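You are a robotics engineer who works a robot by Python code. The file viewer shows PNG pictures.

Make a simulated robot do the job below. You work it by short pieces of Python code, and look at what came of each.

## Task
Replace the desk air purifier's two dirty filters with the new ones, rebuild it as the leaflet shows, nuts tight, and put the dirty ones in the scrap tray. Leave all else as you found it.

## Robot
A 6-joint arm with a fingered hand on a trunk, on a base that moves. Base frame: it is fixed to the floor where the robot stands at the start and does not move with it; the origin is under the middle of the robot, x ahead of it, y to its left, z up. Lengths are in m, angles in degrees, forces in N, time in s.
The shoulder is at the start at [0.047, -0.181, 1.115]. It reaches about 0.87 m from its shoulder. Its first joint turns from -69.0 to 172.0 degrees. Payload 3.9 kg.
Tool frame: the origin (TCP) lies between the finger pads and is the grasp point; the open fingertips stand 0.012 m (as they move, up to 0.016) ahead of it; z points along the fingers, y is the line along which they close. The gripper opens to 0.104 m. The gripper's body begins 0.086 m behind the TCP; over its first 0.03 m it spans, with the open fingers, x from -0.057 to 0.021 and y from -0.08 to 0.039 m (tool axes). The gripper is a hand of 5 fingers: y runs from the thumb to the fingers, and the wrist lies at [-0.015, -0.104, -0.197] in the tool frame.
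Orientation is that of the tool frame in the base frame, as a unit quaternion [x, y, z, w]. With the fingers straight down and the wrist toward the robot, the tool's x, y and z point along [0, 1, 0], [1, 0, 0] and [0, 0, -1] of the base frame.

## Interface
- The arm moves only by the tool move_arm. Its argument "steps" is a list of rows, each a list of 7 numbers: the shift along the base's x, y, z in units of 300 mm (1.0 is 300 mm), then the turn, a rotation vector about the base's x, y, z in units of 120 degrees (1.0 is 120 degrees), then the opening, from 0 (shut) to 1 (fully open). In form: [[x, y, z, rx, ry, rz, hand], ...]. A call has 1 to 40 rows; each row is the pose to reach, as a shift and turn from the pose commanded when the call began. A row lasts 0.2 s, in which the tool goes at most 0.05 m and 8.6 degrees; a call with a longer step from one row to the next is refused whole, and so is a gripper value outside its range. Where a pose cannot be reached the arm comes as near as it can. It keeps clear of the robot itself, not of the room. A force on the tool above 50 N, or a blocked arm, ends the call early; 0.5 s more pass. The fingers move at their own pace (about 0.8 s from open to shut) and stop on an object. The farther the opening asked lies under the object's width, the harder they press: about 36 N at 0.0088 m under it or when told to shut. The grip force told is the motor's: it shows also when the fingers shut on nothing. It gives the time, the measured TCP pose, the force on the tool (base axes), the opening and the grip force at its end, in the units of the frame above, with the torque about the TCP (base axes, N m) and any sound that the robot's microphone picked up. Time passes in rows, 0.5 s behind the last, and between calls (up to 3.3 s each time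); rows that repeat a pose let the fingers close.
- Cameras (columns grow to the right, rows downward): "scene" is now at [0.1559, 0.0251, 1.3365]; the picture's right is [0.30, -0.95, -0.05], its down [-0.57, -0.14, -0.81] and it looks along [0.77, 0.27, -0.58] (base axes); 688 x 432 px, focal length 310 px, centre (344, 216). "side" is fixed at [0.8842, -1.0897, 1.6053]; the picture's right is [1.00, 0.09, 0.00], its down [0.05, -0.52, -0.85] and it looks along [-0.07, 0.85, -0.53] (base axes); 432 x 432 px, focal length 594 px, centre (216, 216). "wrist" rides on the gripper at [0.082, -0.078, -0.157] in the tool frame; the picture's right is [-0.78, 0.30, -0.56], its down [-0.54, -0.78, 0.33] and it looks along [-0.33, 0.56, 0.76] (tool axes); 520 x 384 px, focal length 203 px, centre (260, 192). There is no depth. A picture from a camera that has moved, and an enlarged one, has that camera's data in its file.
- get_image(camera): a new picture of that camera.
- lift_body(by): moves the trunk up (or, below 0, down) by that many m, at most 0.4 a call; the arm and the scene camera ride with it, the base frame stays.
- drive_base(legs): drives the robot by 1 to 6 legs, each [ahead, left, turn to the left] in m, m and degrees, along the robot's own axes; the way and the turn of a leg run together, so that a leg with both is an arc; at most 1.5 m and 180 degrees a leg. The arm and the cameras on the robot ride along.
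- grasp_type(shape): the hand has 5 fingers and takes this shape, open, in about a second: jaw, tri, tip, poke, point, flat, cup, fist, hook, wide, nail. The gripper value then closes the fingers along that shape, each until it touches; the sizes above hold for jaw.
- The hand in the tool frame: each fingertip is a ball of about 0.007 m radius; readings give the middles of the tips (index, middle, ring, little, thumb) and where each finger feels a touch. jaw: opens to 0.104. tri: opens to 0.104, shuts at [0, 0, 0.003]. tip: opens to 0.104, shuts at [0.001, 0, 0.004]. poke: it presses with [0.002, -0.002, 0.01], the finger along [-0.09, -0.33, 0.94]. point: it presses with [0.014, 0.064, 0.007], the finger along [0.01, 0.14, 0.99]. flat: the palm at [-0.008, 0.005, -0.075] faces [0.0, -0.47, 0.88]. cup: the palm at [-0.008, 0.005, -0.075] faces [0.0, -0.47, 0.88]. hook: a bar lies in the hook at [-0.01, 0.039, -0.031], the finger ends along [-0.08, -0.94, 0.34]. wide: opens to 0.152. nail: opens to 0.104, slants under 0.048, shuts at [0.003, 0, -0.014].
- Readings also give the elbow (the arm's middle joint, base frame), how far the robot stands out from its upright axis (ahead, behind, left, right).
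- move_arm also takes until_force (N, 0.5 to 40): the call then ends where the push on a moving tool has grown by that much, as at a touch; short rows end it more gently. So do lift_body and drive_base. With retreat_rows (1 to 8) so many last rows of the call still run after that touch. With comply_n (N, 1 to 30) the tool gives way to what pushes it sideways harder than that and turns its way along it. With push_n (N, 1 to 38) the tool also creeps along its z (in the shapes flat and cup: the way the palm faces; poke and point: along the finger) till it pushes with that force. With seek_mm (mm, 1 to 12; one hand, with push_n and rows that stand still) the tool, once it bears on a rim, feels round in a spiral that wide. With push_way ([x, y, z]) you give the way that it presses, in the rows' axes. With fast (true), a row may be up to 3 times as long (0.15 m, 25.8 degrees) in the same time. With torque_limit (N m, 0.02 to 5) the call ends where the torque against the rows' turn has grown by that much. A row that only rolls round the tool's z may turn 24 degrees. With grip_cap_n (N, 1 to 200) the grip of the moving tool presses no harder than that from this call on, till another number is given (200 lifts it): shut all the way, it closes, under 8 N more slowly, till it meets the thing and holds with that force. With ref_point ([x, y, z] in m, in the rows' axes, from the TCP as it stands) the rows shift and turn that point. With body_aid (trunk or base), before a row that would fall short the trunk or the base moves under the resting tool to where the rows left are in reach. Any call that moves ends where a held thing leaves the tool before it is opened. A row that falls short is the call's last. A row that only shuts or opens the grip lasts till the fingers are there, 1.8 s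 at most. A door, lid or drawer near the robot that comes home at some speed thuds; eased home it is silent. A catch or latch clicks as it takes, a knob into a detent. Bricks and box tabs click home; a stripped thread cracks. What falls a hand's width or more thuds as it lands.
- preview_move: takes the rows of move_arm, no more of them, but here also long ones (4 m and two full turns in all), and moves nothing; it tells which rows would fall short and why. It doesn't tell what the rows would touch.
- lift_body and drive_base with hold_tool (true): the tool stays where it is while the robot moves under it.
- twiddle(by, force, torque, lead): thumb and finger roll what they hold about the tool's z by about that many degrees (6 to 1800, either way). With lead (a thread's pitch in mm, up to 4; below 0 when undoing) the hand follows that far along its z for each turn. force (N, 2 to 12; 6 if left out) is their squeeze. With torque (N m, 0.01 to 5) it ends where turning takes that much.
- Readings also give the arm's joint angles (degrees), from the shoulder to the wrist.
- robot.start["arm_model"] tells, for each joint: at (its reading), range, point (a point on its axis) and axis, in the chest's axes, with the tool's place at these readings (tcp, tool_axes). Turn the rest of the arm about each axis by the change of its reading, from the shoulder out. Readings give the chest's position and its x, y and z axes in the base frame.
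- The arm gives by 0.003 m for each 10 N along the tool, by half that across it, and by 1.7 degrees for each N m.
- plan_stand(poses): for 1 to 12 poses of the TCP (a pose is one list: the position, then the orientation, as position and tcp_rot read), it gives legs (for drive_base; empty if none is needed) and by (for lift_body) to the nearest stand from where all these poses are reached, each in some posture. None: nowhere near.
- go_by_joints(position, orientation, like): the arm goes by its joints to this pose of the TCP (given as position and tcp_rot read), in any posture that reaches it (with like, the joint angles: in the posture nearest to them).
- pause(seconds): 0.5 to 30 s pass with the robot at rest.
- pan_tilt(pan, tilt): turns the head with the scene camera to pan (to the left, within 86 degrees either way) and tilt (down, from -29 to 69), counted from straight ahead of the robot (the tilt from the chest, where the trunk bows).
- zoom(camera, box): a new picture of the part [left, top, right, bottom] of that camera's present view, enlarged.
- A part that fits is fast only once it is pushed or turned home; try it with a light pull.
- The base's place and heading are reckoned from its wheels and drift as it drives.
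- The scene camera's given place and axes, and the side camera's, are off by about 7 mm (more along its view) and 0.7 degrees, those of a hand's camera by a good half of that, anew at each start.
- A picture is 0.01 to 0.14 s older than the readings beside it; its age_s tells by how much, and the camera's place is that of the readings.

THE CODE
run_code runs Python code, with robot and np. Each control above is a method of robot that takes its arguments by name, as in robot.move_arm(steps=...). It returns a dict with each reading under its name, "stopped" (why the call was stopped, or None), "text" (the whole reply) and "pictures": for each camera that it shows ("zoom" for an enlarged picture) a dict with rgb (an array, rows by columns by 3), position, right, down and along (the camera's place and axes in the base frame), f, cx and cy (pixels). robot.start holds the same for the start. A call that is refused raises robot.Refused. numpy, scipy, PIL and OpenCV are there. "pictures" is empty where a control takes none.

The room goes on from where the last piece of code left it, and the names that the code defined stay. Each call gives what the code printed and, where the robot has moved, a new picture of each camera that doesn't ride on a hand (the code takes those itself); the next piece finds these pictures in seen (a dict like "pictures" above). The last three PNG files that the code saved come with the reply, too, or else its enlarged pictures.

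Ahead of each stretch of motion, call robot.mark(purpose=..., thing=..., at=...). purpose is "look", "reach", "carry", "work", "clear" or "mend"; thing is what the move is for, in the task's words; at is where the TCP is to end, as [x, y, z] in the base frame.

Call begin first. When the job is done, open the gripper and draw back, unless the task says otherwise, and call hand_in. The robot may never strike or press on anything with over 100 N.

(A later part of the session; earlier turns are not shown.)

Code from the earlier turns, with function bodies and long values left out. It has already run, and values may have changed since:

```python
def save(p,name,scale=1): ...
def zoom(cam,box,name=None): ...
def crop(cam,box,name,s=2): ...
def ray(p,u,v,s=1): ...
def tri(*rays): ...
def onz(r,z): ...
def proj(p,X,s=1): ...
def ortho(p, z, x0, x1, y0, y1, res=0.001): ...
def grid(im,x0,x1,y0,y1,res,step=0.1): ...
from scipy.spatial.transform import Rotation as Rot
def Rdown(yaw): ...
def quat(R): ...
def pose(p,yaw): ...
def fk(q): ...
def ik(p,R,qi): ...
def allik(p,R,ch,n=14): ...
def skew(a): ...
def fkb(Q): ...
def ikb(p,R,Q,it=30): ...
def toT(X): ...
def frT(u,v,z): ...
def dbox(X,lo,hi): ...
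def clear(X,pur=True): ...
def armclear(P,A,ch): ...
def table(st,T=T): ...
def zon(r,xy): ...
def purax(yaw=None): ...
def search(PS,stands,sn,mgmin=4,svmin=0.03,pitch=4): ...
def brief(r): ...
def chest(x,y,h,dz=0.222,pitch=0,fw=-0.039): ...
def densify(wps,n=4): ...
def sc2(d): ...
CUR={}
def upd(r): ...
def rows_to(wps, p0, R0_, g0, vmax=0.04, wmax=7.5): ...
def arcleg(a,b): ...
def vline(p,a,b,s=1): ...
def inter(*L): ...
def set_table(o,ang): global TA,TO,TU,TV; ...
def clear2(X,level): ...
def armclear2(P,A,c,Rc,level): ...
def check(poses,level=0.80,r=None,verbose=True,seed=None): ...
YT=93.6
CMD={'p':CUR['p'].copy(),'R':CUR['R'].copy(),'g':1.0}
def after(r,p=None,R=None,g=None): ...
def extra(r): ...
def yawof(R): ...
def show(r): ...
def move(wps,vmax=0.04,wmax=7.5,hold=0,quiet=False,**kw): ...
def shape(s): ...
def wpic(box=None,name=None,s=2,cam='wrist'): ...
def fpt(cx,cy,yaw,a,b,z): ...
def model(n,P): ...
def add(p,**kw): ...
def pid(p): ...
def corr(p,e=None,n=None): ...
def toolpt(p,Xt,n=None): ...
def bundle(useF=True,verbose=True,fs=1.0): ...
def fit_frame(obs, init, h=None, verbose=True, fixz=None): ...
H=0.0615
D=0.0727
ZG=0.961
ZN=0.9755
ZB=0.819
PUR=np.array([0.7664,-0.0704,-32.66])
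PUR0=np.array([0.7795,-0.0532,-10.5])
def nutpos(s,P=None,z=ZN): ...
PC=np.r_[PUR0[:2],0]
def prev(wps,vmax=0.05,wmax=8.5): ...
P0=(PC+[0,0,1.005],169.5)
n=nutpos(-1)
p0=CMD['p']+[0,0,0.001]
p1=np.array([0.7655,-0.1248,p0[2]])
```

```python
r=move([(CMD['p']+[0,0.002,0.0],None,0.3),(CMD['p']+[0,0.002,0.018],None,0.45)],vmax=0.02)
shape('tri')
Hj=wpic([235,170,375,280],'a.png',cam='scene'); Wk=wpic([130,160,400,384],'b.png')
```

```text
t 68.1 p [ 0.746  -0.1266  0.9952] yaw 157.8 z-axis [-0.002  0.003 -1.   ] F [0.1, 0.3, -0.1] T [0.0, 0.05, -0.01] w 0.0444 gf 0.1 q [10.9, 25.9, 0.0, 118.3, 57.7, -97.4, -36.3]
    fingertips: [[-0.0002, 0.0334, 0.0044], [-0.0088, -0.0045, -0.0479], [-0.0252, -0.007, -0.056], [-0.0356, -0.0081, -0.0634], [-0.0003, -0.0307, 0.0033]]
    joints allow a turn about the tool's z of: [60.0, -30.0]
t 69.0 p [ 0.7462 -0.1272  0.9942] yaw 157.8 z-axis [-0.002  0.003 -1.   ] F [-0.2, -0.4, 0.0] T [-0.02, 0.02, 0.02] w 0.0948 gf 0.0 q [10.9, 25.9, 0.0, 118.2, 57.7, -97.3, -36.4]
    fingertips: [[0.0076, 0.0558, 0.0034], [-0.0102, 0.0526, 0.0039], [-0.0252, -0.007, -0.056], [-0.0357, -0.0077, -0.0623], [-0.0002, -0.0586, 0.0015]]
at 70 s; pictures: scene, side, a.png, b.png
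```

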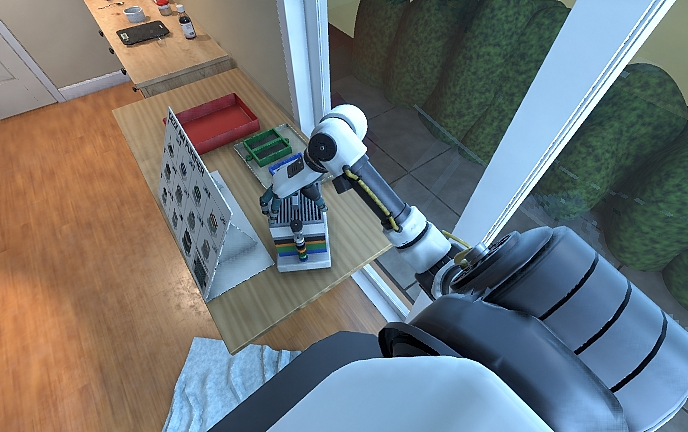

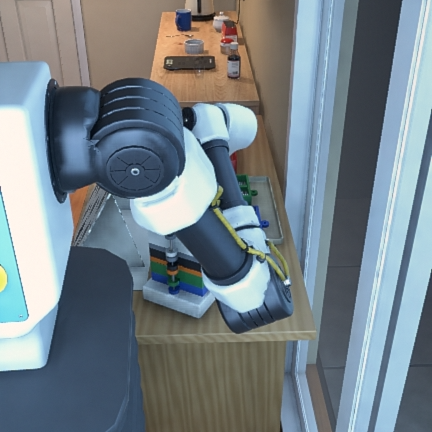

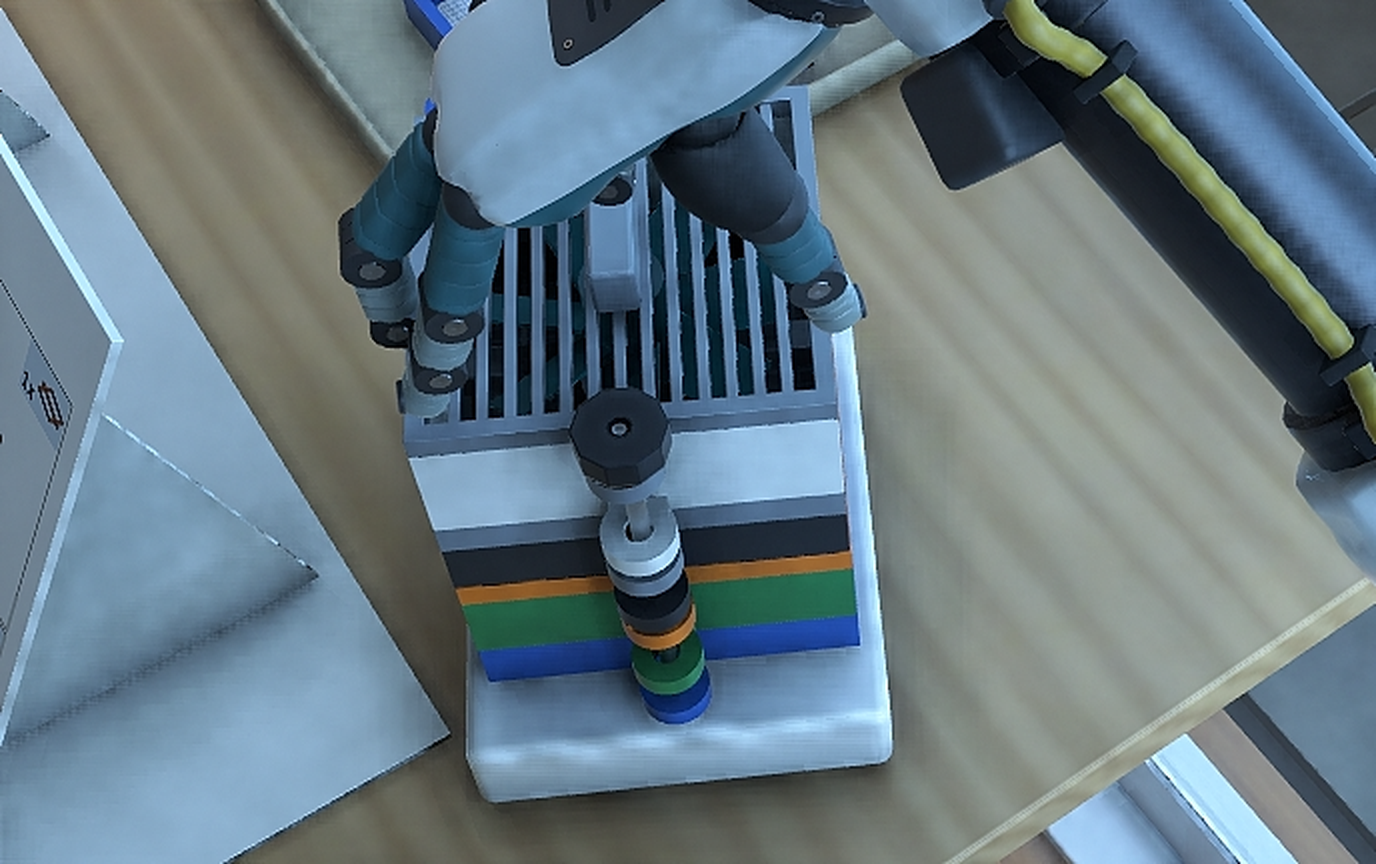

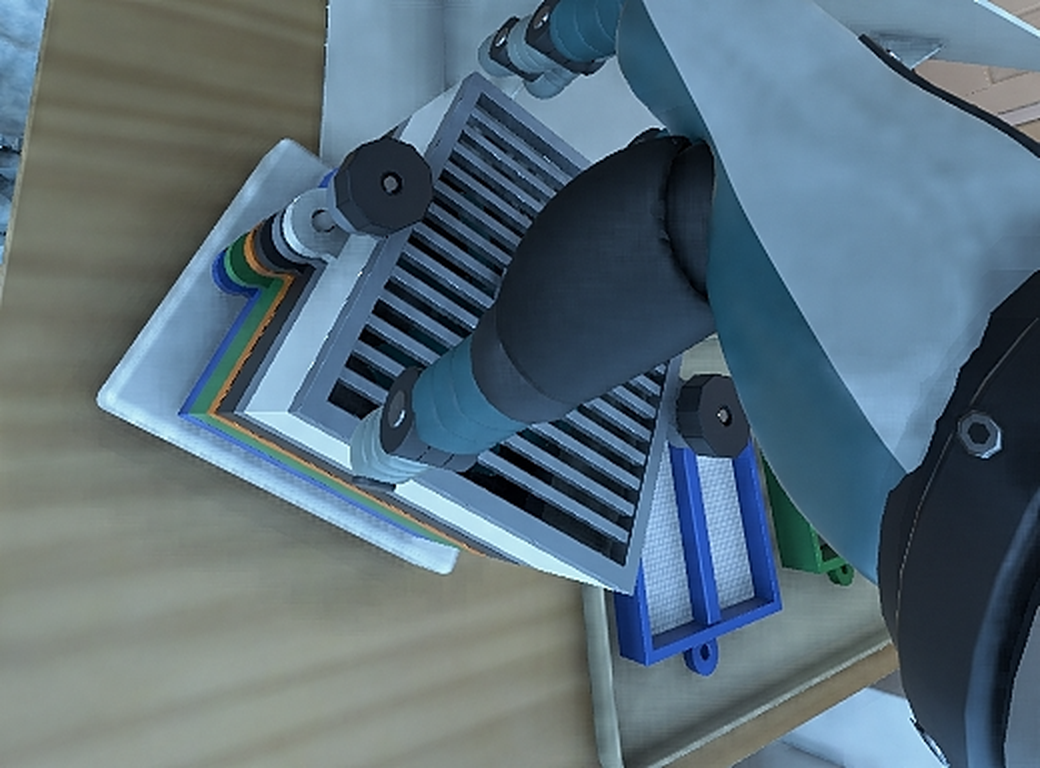

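```python
x=fit_frame([(Hj,(-H,-H,0),(404,443)),(Hj,(H,-H,0),(836,404)),(Hj,(H,H,0),(807,86)),(Hj,(0,-D,ZN-ZG),(619,427)),(Hj,(-H,-H,ZB-ZG),(488,682)),(Hj,(H,-H,ZB-ZG),(860,644)),
  (Wk,(0,D,ZN-ZG),(726,414)),(Wk,(0,-D,ZN-ZG),(393,182)),(Wk,(H,H,0),(633,597)),(Wk,(-H,-H,0),(476,72)),(Wk,(H,-H,ZB-ZG),(178,414))],[0.76,-0.07,-30,ZG])
PUR=x[:3].copy(); print(nutpos(-1),nutpos(1),toT(nutpos(-1)),toT(nutpos(1)))
print(tri(ray(corr(Hj),619,427,2),ray(corr(Wk),393,182,2)))
```

```text
[  0.7654  -0.0771 -26.3327   0.9625] res [ 0.8 -1.2  2.3 -1.4  1.3 -2.  -1.2 -1.  -1.4 -1.8 -2.3 -0.  -1.4 -0.2
 -1.6 -0.4 -1.8 -1.9 -2.3  0.1 -0.1 -0.1]
[ 0.7332 -0.1422  0.9755] [ 0.7976 -0.0119  0.9755] [0.2557 0.0969 0.9755] [0.3283 0.2229 0.9755]
(array([ 0.7333, -0.142 ,  0.9767]), [0.0004, 0.0004])
at 70 s; pictures: none, as the robot has not moved
```

```python
n=np.array([0.7330,-0.1420,0.9762])
Rg=Rdown(180); off=Rg@np.array([0.001,0,0])
r=move([(n+off+[0,0,0.017],180,0.46)],vmax=0.02)
r=move([(n+off,180,0.44)],vmax=0.01,until_force=4)
r=move([(n+off,180,0.3),(n+off,180,0.0)],hold=1,grip_cap_n=14)
Wl=wpic([195,170,305,260],'a.png'); Hk=wpic([255,190,330,245],'b.png',cam='scene')
```

```text
t 73.1 p [ 0.7317 -0.1439  0.9928] yaw 179.8 z-axis [-0.004  0.001 -1.   ] F [0.3, -0.3, 0.0] T [0.02, -0.03, -0.01] w 0.0509 gf 2.5 q [15.1, 23.3, 0.0, 114.3, 65.6, -108.8, -53.1]
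    fingertips: [[0.0088, 0.0318, 0.0046], [-0.0094, 0.0303, 0.0038], [-0.0252, -0.007, -0.056], [-0.0357, -0.0077, -0.0623], [0.0002, -0.0323, 0.0023]]
    joints allow a turn about the tool's z of: [70.0, -10.0]
t 74.2 p [ 0.7328 -0.1438  0.9757] yaw 179.7 z-axis [-0.001  0.001 -1.   ] F [0.3, -0.9, 0.7] T [0.03, -0.04, -0.02] w 0.0462 gf 0.1 q [14.0, 22.0, 0.0, 112.6, 63.4, -107.7, -55.7]
    fingertips: [[0.0086, 0.0298, 0.0037], [-0.0085, 0.0305, 0.0041], [-0.0257, -0.0062, -0.0554], [-0.0357, -0.0077, -0.0623], [-0.0002, -0.0314, 0.0032]]
    joints allow a turn about the tool's z of: [70.0, -10.0]
t 76.7 p [ 0.7323 -0.1437  0.9762] yaw 179.7 z-axis [-0.004  0.004 -1.   ] F [-1.1, 0.9, 0.8] T [0.0, 0.04, 0.0] w 0.019 gf 10.2 q [14.0, 22.1, 0.0, 112.6, 63.5, -107.7, -55.7]
    mean force: [-0.58, 0.07, 0.1]
    fingertips: [[0.0093, 0.0132, 0.0045], [-0.0085, 0.0163, 0.0035], [-0.0246, -0.0072, -0.0625], [-0.0356, -0.0083, -0.0684], [0.0002, -0.0192, 0.003]]
    touch: [[0.0058, 0.0093, 0.0036], [-0.0082, 0.0109, 0.0042], -, -, [0.0003, -0.0142, 0.0027]]
    joints allow a turn about the tool's z of: [70.0, -10.0]
at 77 s; pictures: scene, side, a.png, b.png
```

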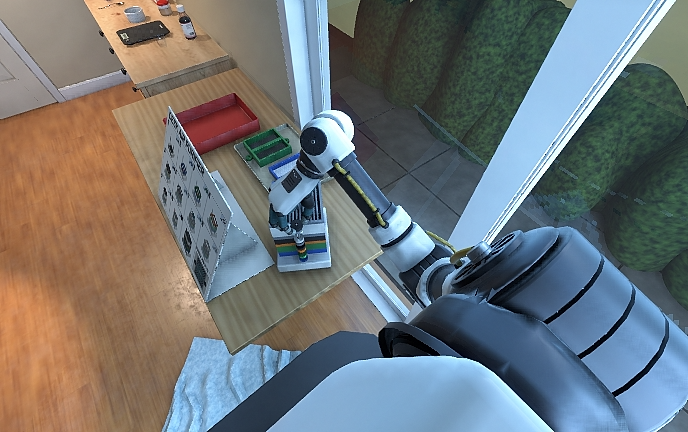

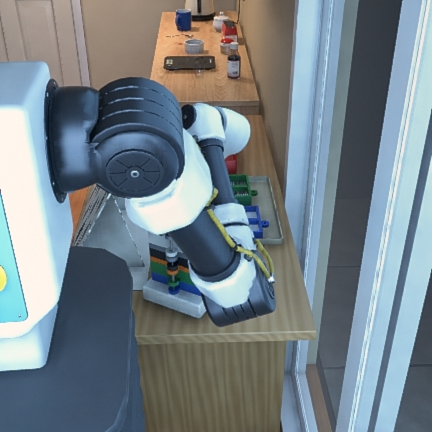

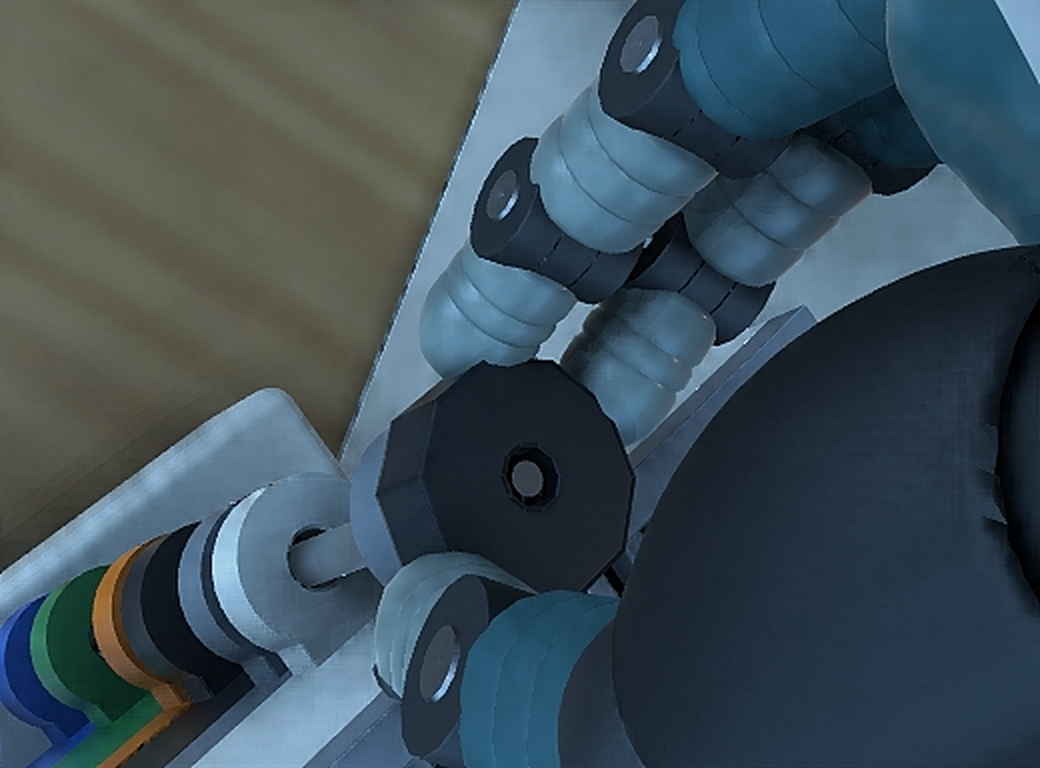

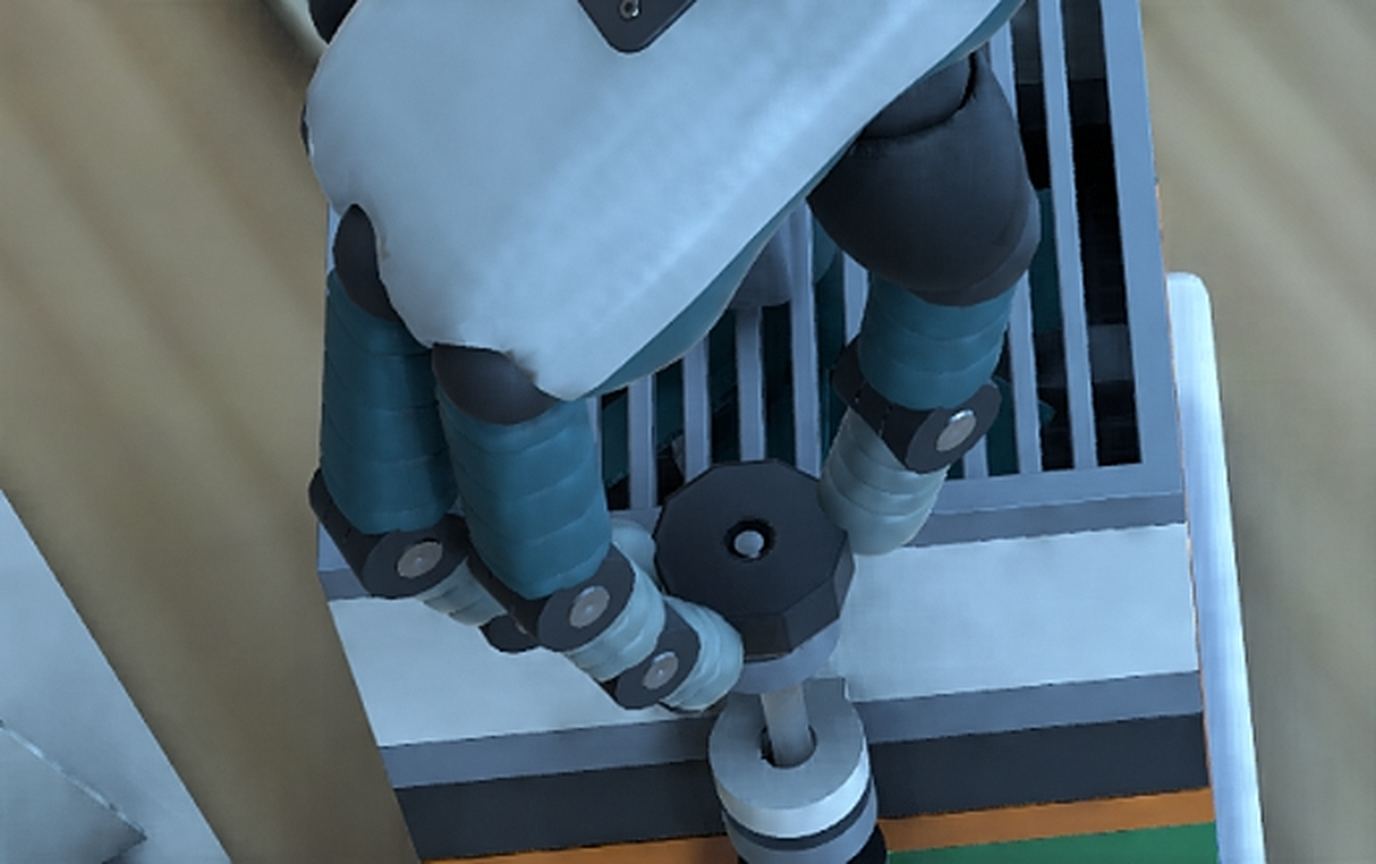

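```python
def circ(r):
    t=np.array(r['fingertips'])[[0,1,4],:2]
    A=2*(t[1:]-t[0]); b=(t[1:]**2).sum(1)-(t[0]**2).sum(); c=np.linalg.solve(A,b)
    return c,np.linalg.norm(t[0]-c)
print(circ(r))
p1=np.array([0.7665,-0.1265,CMD['p'][2]])
r=move([(p1,180)],vmax=0.004,hold=2,grip_cap_n=16); print(circ(r))
Hl=wpic([235,170,375,280],'a.png',cam='scene'); Wm=wpic([130,160,400,384],'b.png')
```

```text
(array([-0.0023, -0.001 ]), np.float64(0.018369579780528347))
t 79.3 p [ 0.7606 -0.1317  0.9807] yaw 180.5 z-axis [-0.013 -0.001 -1.   ] F [-10.5, -13.7, 10.3] T [-0.15, 0.27, 0.18] w 0.02 gf 16.2 q [16.2, 27.8, 0.0, 107.5, 69.3, -105.9, -58.3]
    mean force: [-10.93, -13.81, 11.41]
    fingertips: [[0.0116, 0.0195, 0.0046], [-0.0078, 0.0189, 0.0038], [-0.025, -0.0038, -0.0648], [-0.0374, -0.0061, -0.0708], [0.0008, -0.0122, 0.0016]]
    touch: [[0.0089, 0.0167, 0.0051], [-0.0054, 0.0155, 0.0036], -, -, [0.0016, -0.0076, 0.0013]]
    joints allow a turn about the tool's z of: [90.0, -10.0]
(array([0.0023, 0.005 ]), np.float64(0.017233958031928523))
at 79 s; pictures: scene, side, a.png, b.png
```

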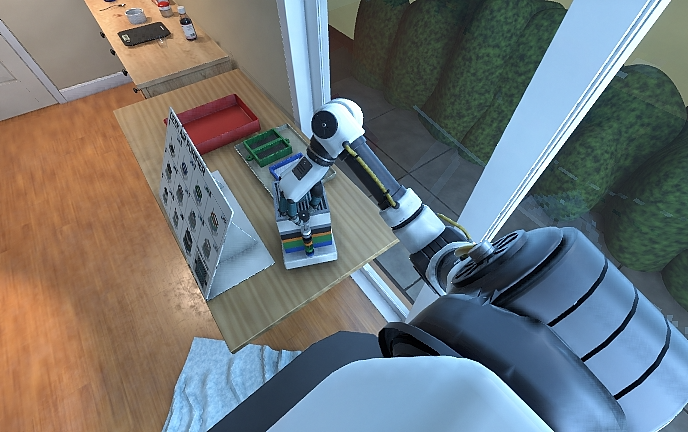

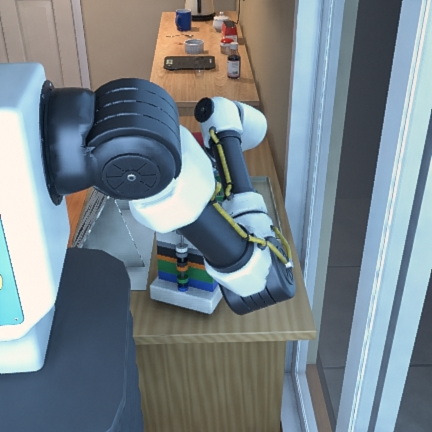

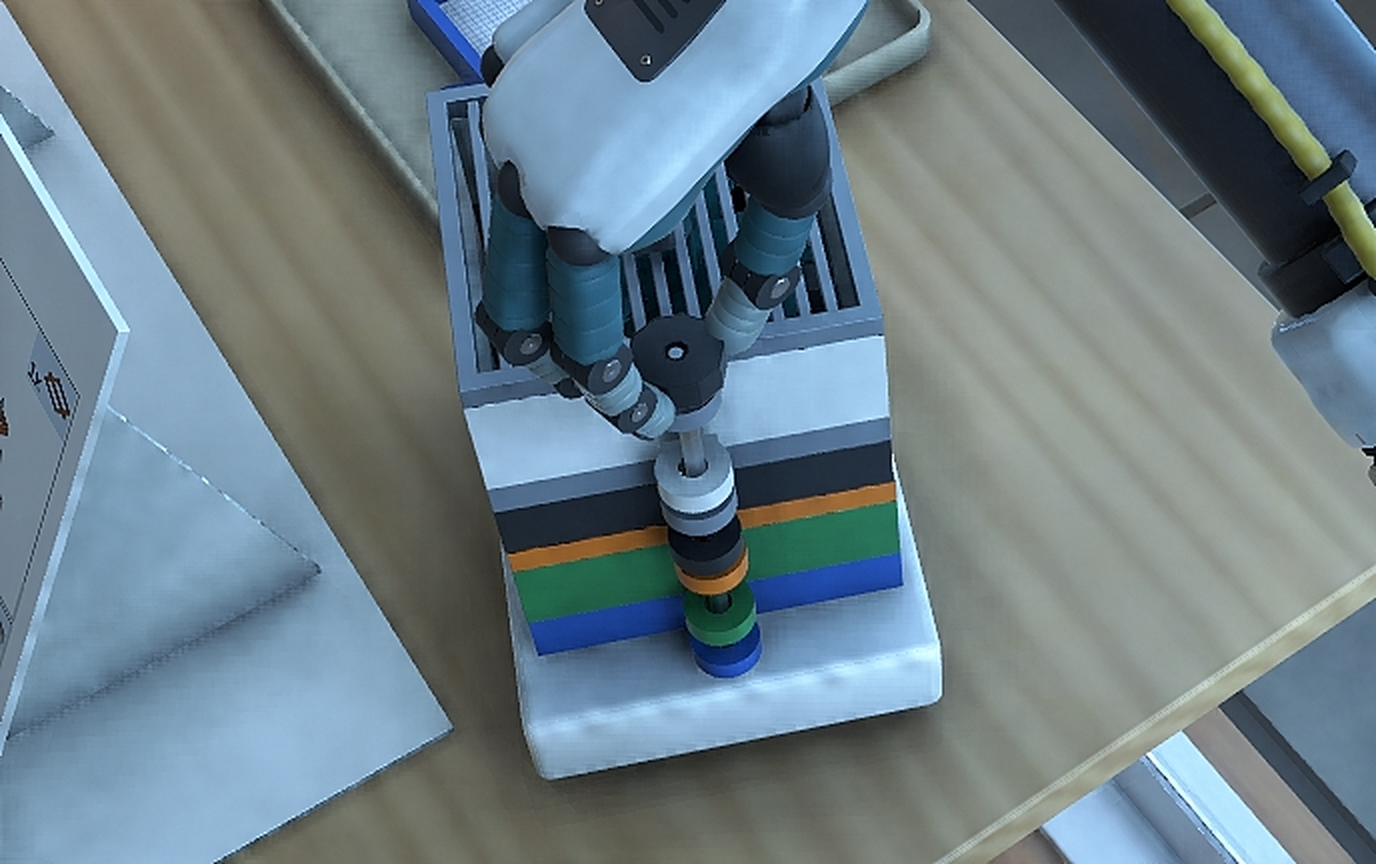

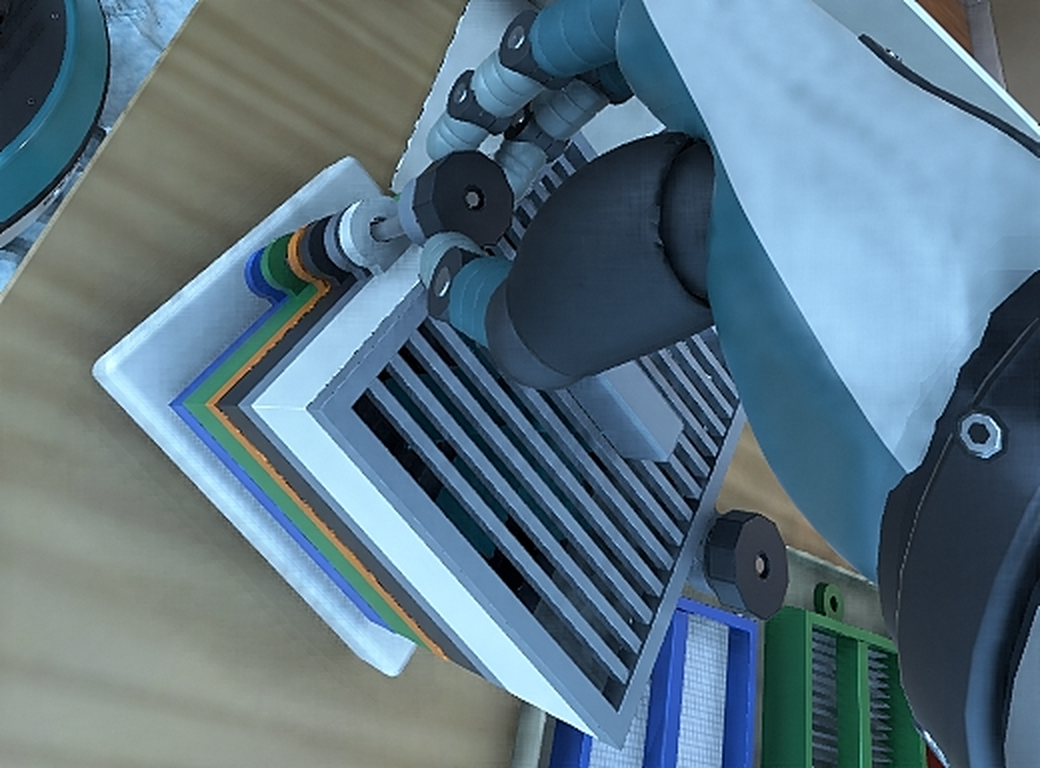

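```python
r=move([(CMD['p']+[-0.010,-0.011,0.0],180)],vmax=0.003,hold=3); print(circ(r))
Hm=wpic([235,170,375,280],'a.png',cam='scene'); Wn=wpic([130,160,400,384],'b.png')
```

```text
t 81.0 p [ 0.7562 -0.1402  0.9757] yaw 180.1 z-axis [ 0.001 -0.007 -1.   ] F [-1.9, -6.6, -1.4] T [-0.04, 0.04, 0.07] w 0.0193 gf 16.1 q [14.2, 26.6, 0.0, 110.5, 67.3, -106.1, -56.9]
    mean force: [-1.8, -7.63, -1.68]
    fingertips: [[0.011, 0.018, 0.0043], [-0.0076, 0.0172, 0.0039], [-0.025, -0.0038, -0.0648], [-0.0374, -0.0061, -0.0708], [0.0017, -0.0157, 0.0011]]
    touch: [[0.0078, 0.0155, 0.0052], [-0.0056, 0.0142, 0.0043], -, -, [0.0006, -0.0099, 0.0017]]
    joints allow a turn about the tool's z of: [80.0, -10.0]
(array([0.0024, 0.0023]), np.float64(0.017963186189111358))
at 81 s; pictures: scene, side, a.png, b.png
```

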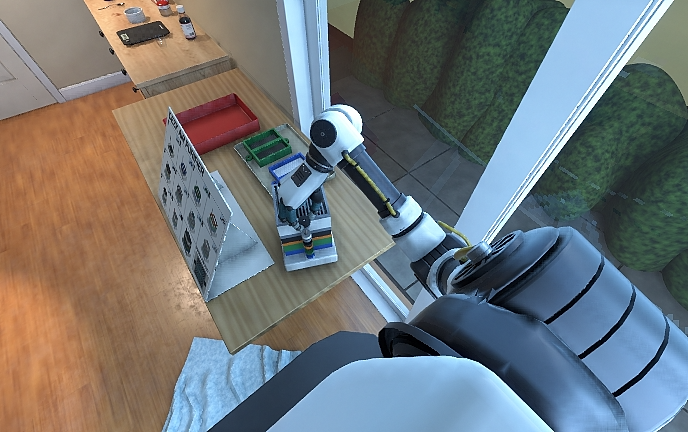

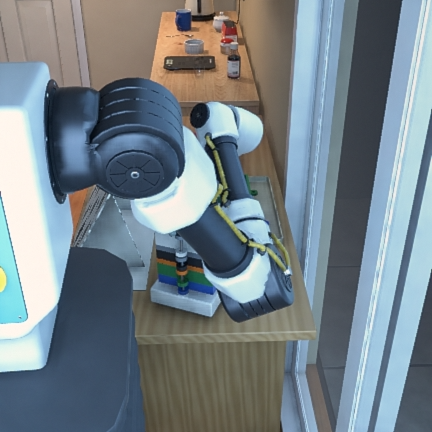

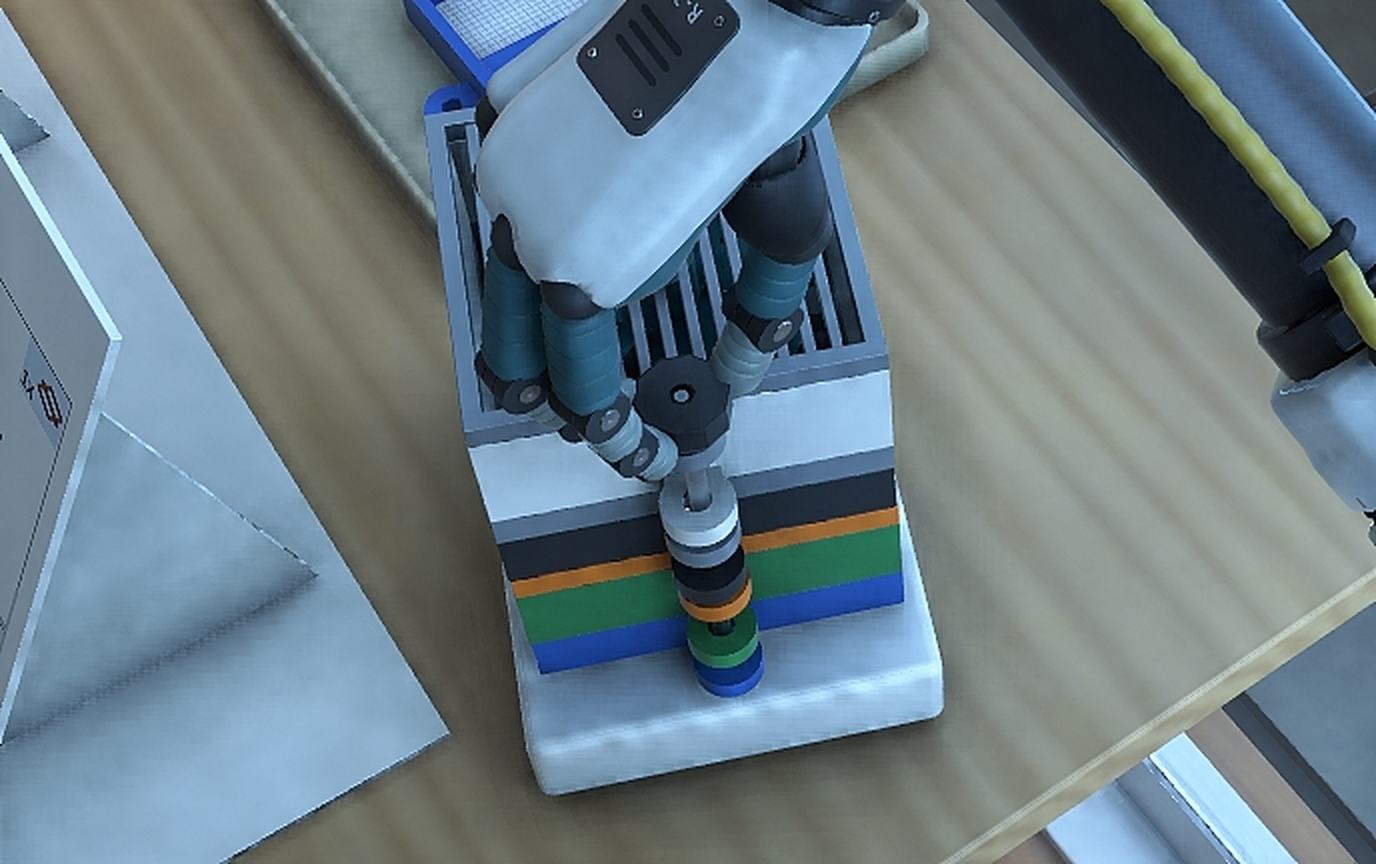

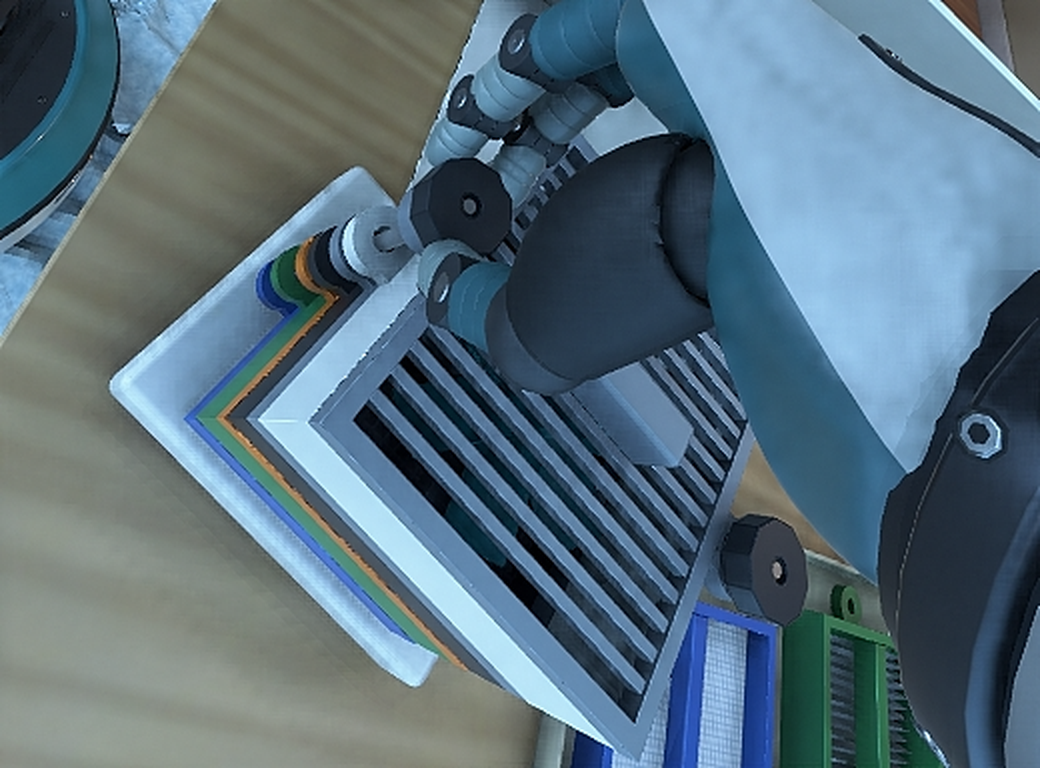

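```python
r=move([(CMD['p']+[-0.0015,-0.005,0.0],180)],vmax=0.002,hold=3); print(circ(r))
Hn=wpic([235,170,375,280],'a.png',cam='scene'); Wo=wpic([130,160,400,384],'b.png')
```

```text
t 82.3 p [ 0.7547 -0.1436  0.9736] yaw 180.0 z-axis [ 0.004  0.001 -1.   ] F [-0.2, -3.3, -1.9] T [0.0, -0.01, 0.06] w 0.0185 gf 15.8 q [13.4, 26.7, 0.0, 111.6, 67.2, -105.6, -56.5]
    mean force: [-0.7, -2.25, -1.49]
    fingertips: [[0.0111, 0.0168, 0.0052], [-0.0105, 0.0161, 0.0049], [-0.025, -0.0038, -0.0648], [-0.0374, -0.0061, -0.0708], [-0.0001, -0.0158, 0.0021]]
    touch: [[0.0076, 0.0148, 0.0049], [-0.0067, 0.0129, 0.0043], -, -, [-0.0003, -0.0113, 0.0017]]
    joints allow a turn about the tool's z of: [80.0, -10.0]
(array([0.0008, 0.0021]), np.float64(0.017947850065510088))
at 82 s; pictures: scene, side, a.png, b.png
```

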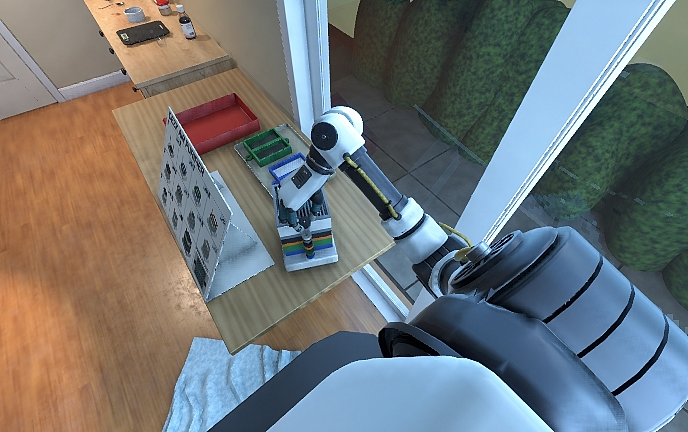

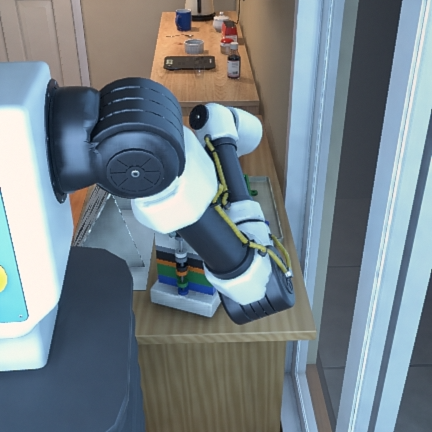

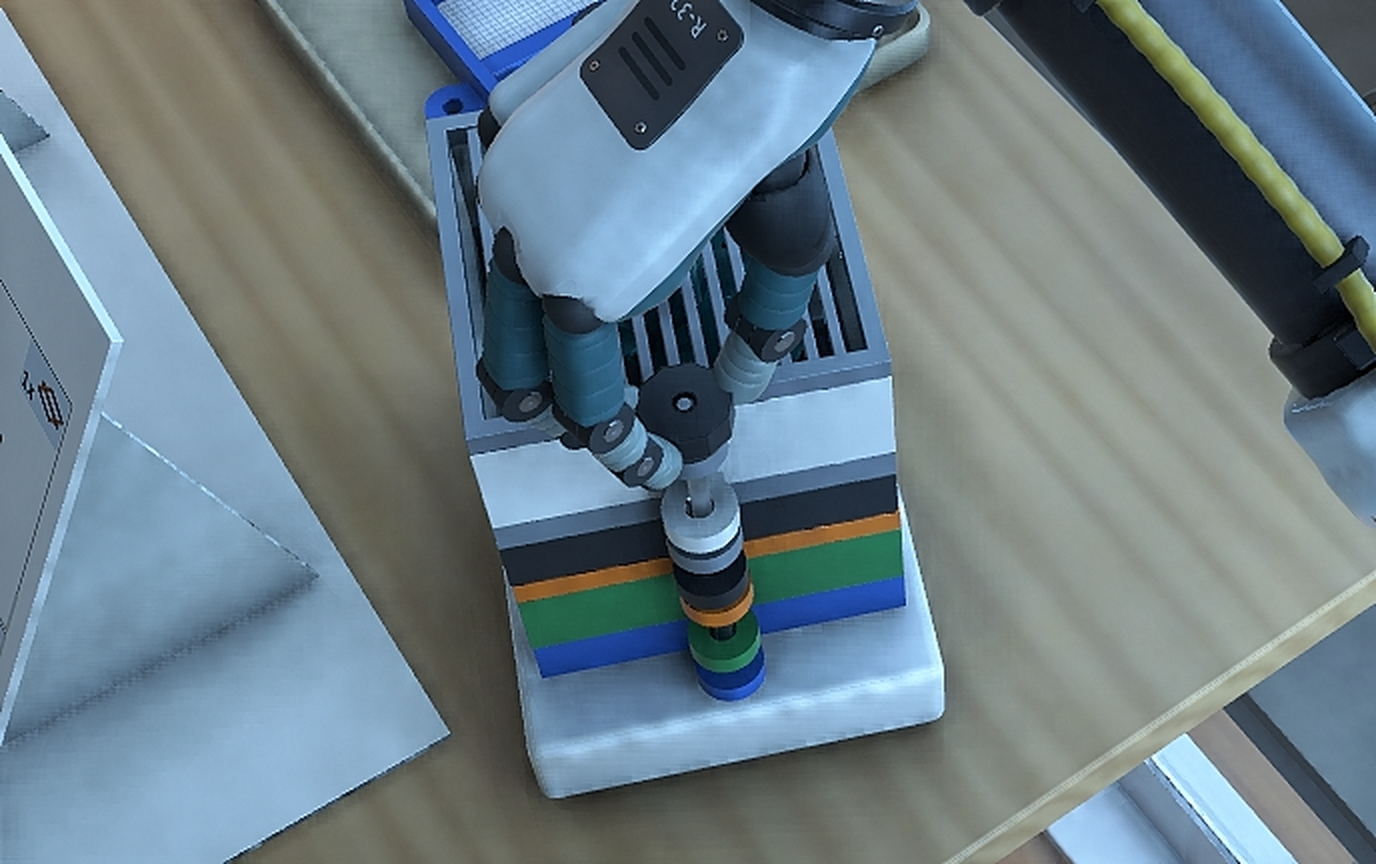

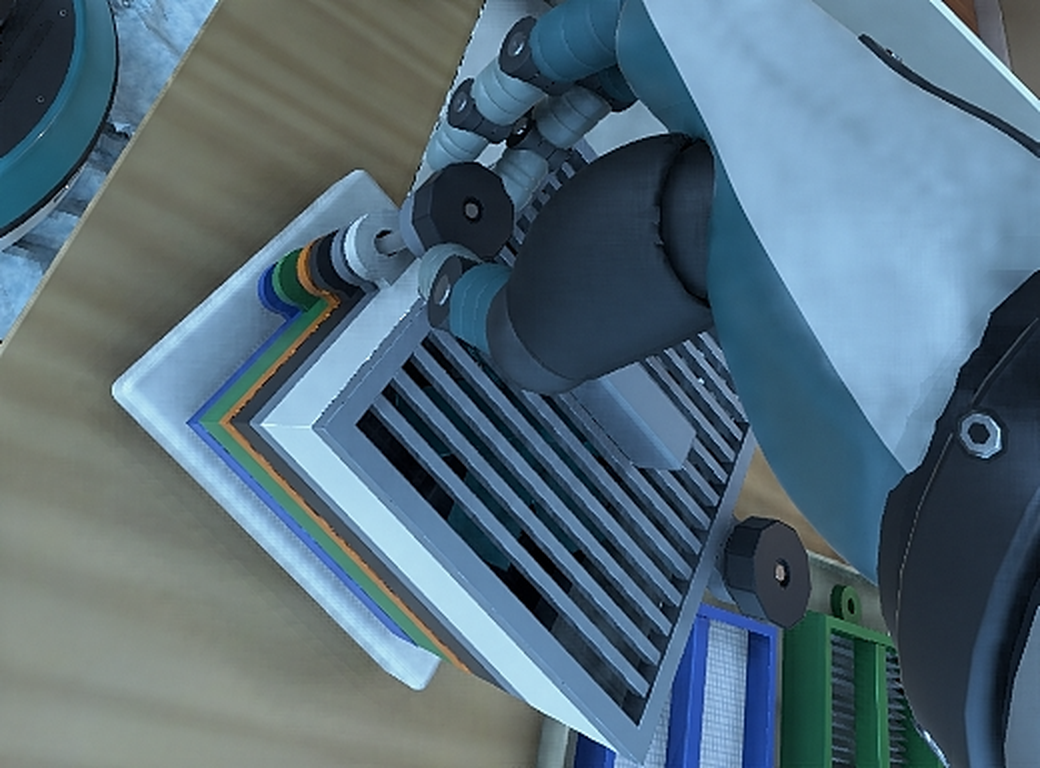

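```python
x=fit_frame([(Hn,(-H,-H,0),(468,441)),(Hn,(H,-H,0),(891,361)),(Hn,(-H,H,0),(426,120)),(Hn,(0,-D,ZN+.001-ZG),(685,402)),(Hn,(-H,-H,ZB-ZG),(542,678)),(Hn,(H,-H,ZB-ZG),(906,604)),
  (Wo,(0,D,ZN-ZG),(783,572)),(Wo,(0,-D,ZN+.001-ZG),(473,209)),(Wo,(H,H,0),(645,763)),(Wo,(H,-H,ZB-ZG),(188,422))],[0.76,-0.07,-20,ZG])
PUR=x[:3].copy(); PC=np.r_[PUR[:2],0]; PYAW=PUR[2]; print(nutpos(-1),nutpos(1),toT(PC),PUR-PUR0)
c,_=circ(r); print('by tips',CUR['p']+CUR['R']@np.r_[c,0],'cmd',CMD['p'])
print(prev([(nutpos(-1),yw) for yw in range(180,45,-5)],9,90))
```

```text
[  0.7772  -0.0758 -19.5328   0.9608] res [ 0.7 -0.3  1.3 -0.1 -0.2  1.9 -0.9 -1.1 -0.8  0.5 -2.   1.   0.7 -2.5
  1.4 -0.2 -1.6  2.6 -0.4  1.5]
[ 0.7529 -0.1443  0.9755] [ 0.8015 -0.0073  0.9755] [0.3039 0.1604 0.    ] [-0.0023 -0.0226 -9.0328]
by tips [ 0.7526 -0.1444  0.9736] cmd [ 0.755  -0.1425  0.9762]
would fall short: row 19, 20, 21, 22, 23, 24, 25, 26, 27 (row 19: the arm would meet the robot's body; short by 0.0 m and 5.0 degrees; no clear posture reaches the last pose from here; it does with the base 0.071 m ahead and 0.071 to the left; it does with the tool turned by [-11.0, 10.0, 0.0] degrees about the base axes; with body_aid the robot looks for a place from which the rows are in reach)
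at 82 s; pictures: scene, side
```

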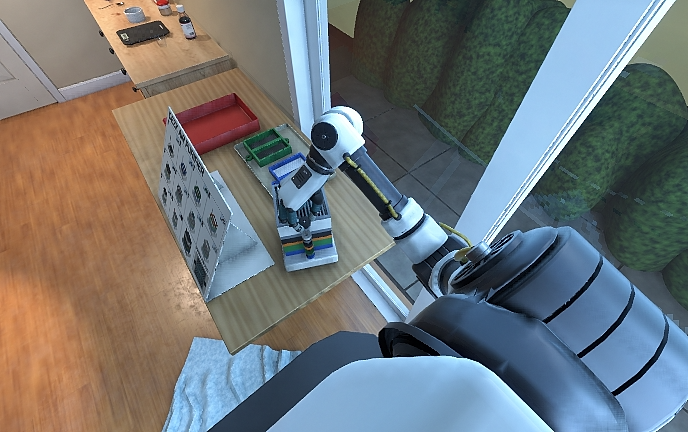

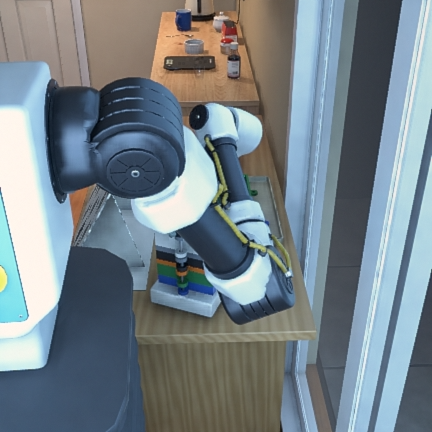

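```python
def Rz(d): return Rot.from_euler('z',d,degrees=True).as_matrix()
def st(r,tag=''):
    c,R_=circ(r); w=CUR['p']+CUR['R']@np.r_[c,0]
    print(tag,'t %.0f'%r['t'],'p',CUR['p'],'yaw %.0f'%yawof(CUR['R']),'c',c,'R %.4f'%R_,'nut',w[:2],'F',r.get('mean force',r['contact_force']),'Tz',r['wrist_torque'][2],'w',r['gripper_width'],'gf',r['gripper_force'],r['stopped'] or '',[l for l in extra(r) if 'sound' in l or 'heard' in l])
    return w
NA=np.array([0.7530,-0.1440,0.9762])
robot.mark(purpose='work',thing='near nut',at=NA.tolist())
r=move([(CMD['p'],None,0.38),(NA,172,0.38)],quiet=True,grip_cap_n=10)
r=move([(NA,100,0.38)],wmax=14,quiet=True); show(r)
r=move([(NA,100,0.0)],hold=2,quiet=True); st(r,'shut')
r=move([(NA+[0,0,0.0005],182,0.0)],wmax=8,hold=2,quiet=True); st(r,'turned'); print(extra(r))
Wp=wpic([195,170,305,260],'a.png'); Ho=wpic([265,190,340,245],'b.png',cam='scene')
```

```text
t 86.5 p [ 0.7516 -0.1438  0.9768] yaw 99.9 z-axis [-0.002 -0.002 -1.   ] F [-0.2, 0.3, -0.3] T [0.0, 0.03, 0.01] w 0.0401 gf 0.0 q [-0.3, 2.7, 0.0, 127.8, 3.9, -90.6, -0.7]
    fingertips: [[0.0094, 0.0266, 0.0041], [-0.0089, 0.0269, 0.0045], [-0.0251, -0.0074, -0.0546], [-0.0357, -0.0077, -0.0623], [-0.0002, -0.0275, 0.0026]]
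    joints allow a turn about the tool's z of: [0.0, -90.0]
shut t 89 p [ 0.7516 -0.1442  0.9769] yaw 100 c [-0.0016  0.0001] R 0.0185 nut [ 0.7532 -0.1438] F [-0.27, 0.33, 0.2] Tz 0.02 w 0.0179 gf 10.2  []
turned t 92 p [ 0.7517 -0.1429  0.9753] yaw 182 c [ 0.0034 -0.0012] R 0.0183 nut [ 0.753  -0.1462] F [-1.33, 3.66, -0.02] Tz 0.03 w 0.0194 gf 10.5  []
['mean force: [-1.33, 3.66, -0.02]', 'fingertips: [[0.0089, 0.0163, 0.0041], [-0.0076, 0.0135, 0.0027], [-0.0248, -0.0042, -0.0653], [-0.0369, -0.0048, -0.0711], [-0.0028, -0.0184, 0.002]]', 'touch: [[0.0082, 0.0111, 0.0036], [-0.006, 0.01, 0.0027], -, -, [-0.0023, -0.0131, 0.002]]', "joints allow a turn about the tool's z of: [80.0, -10.0]"]
at 92 s; pictures: scene, side, a.png, b.png
```

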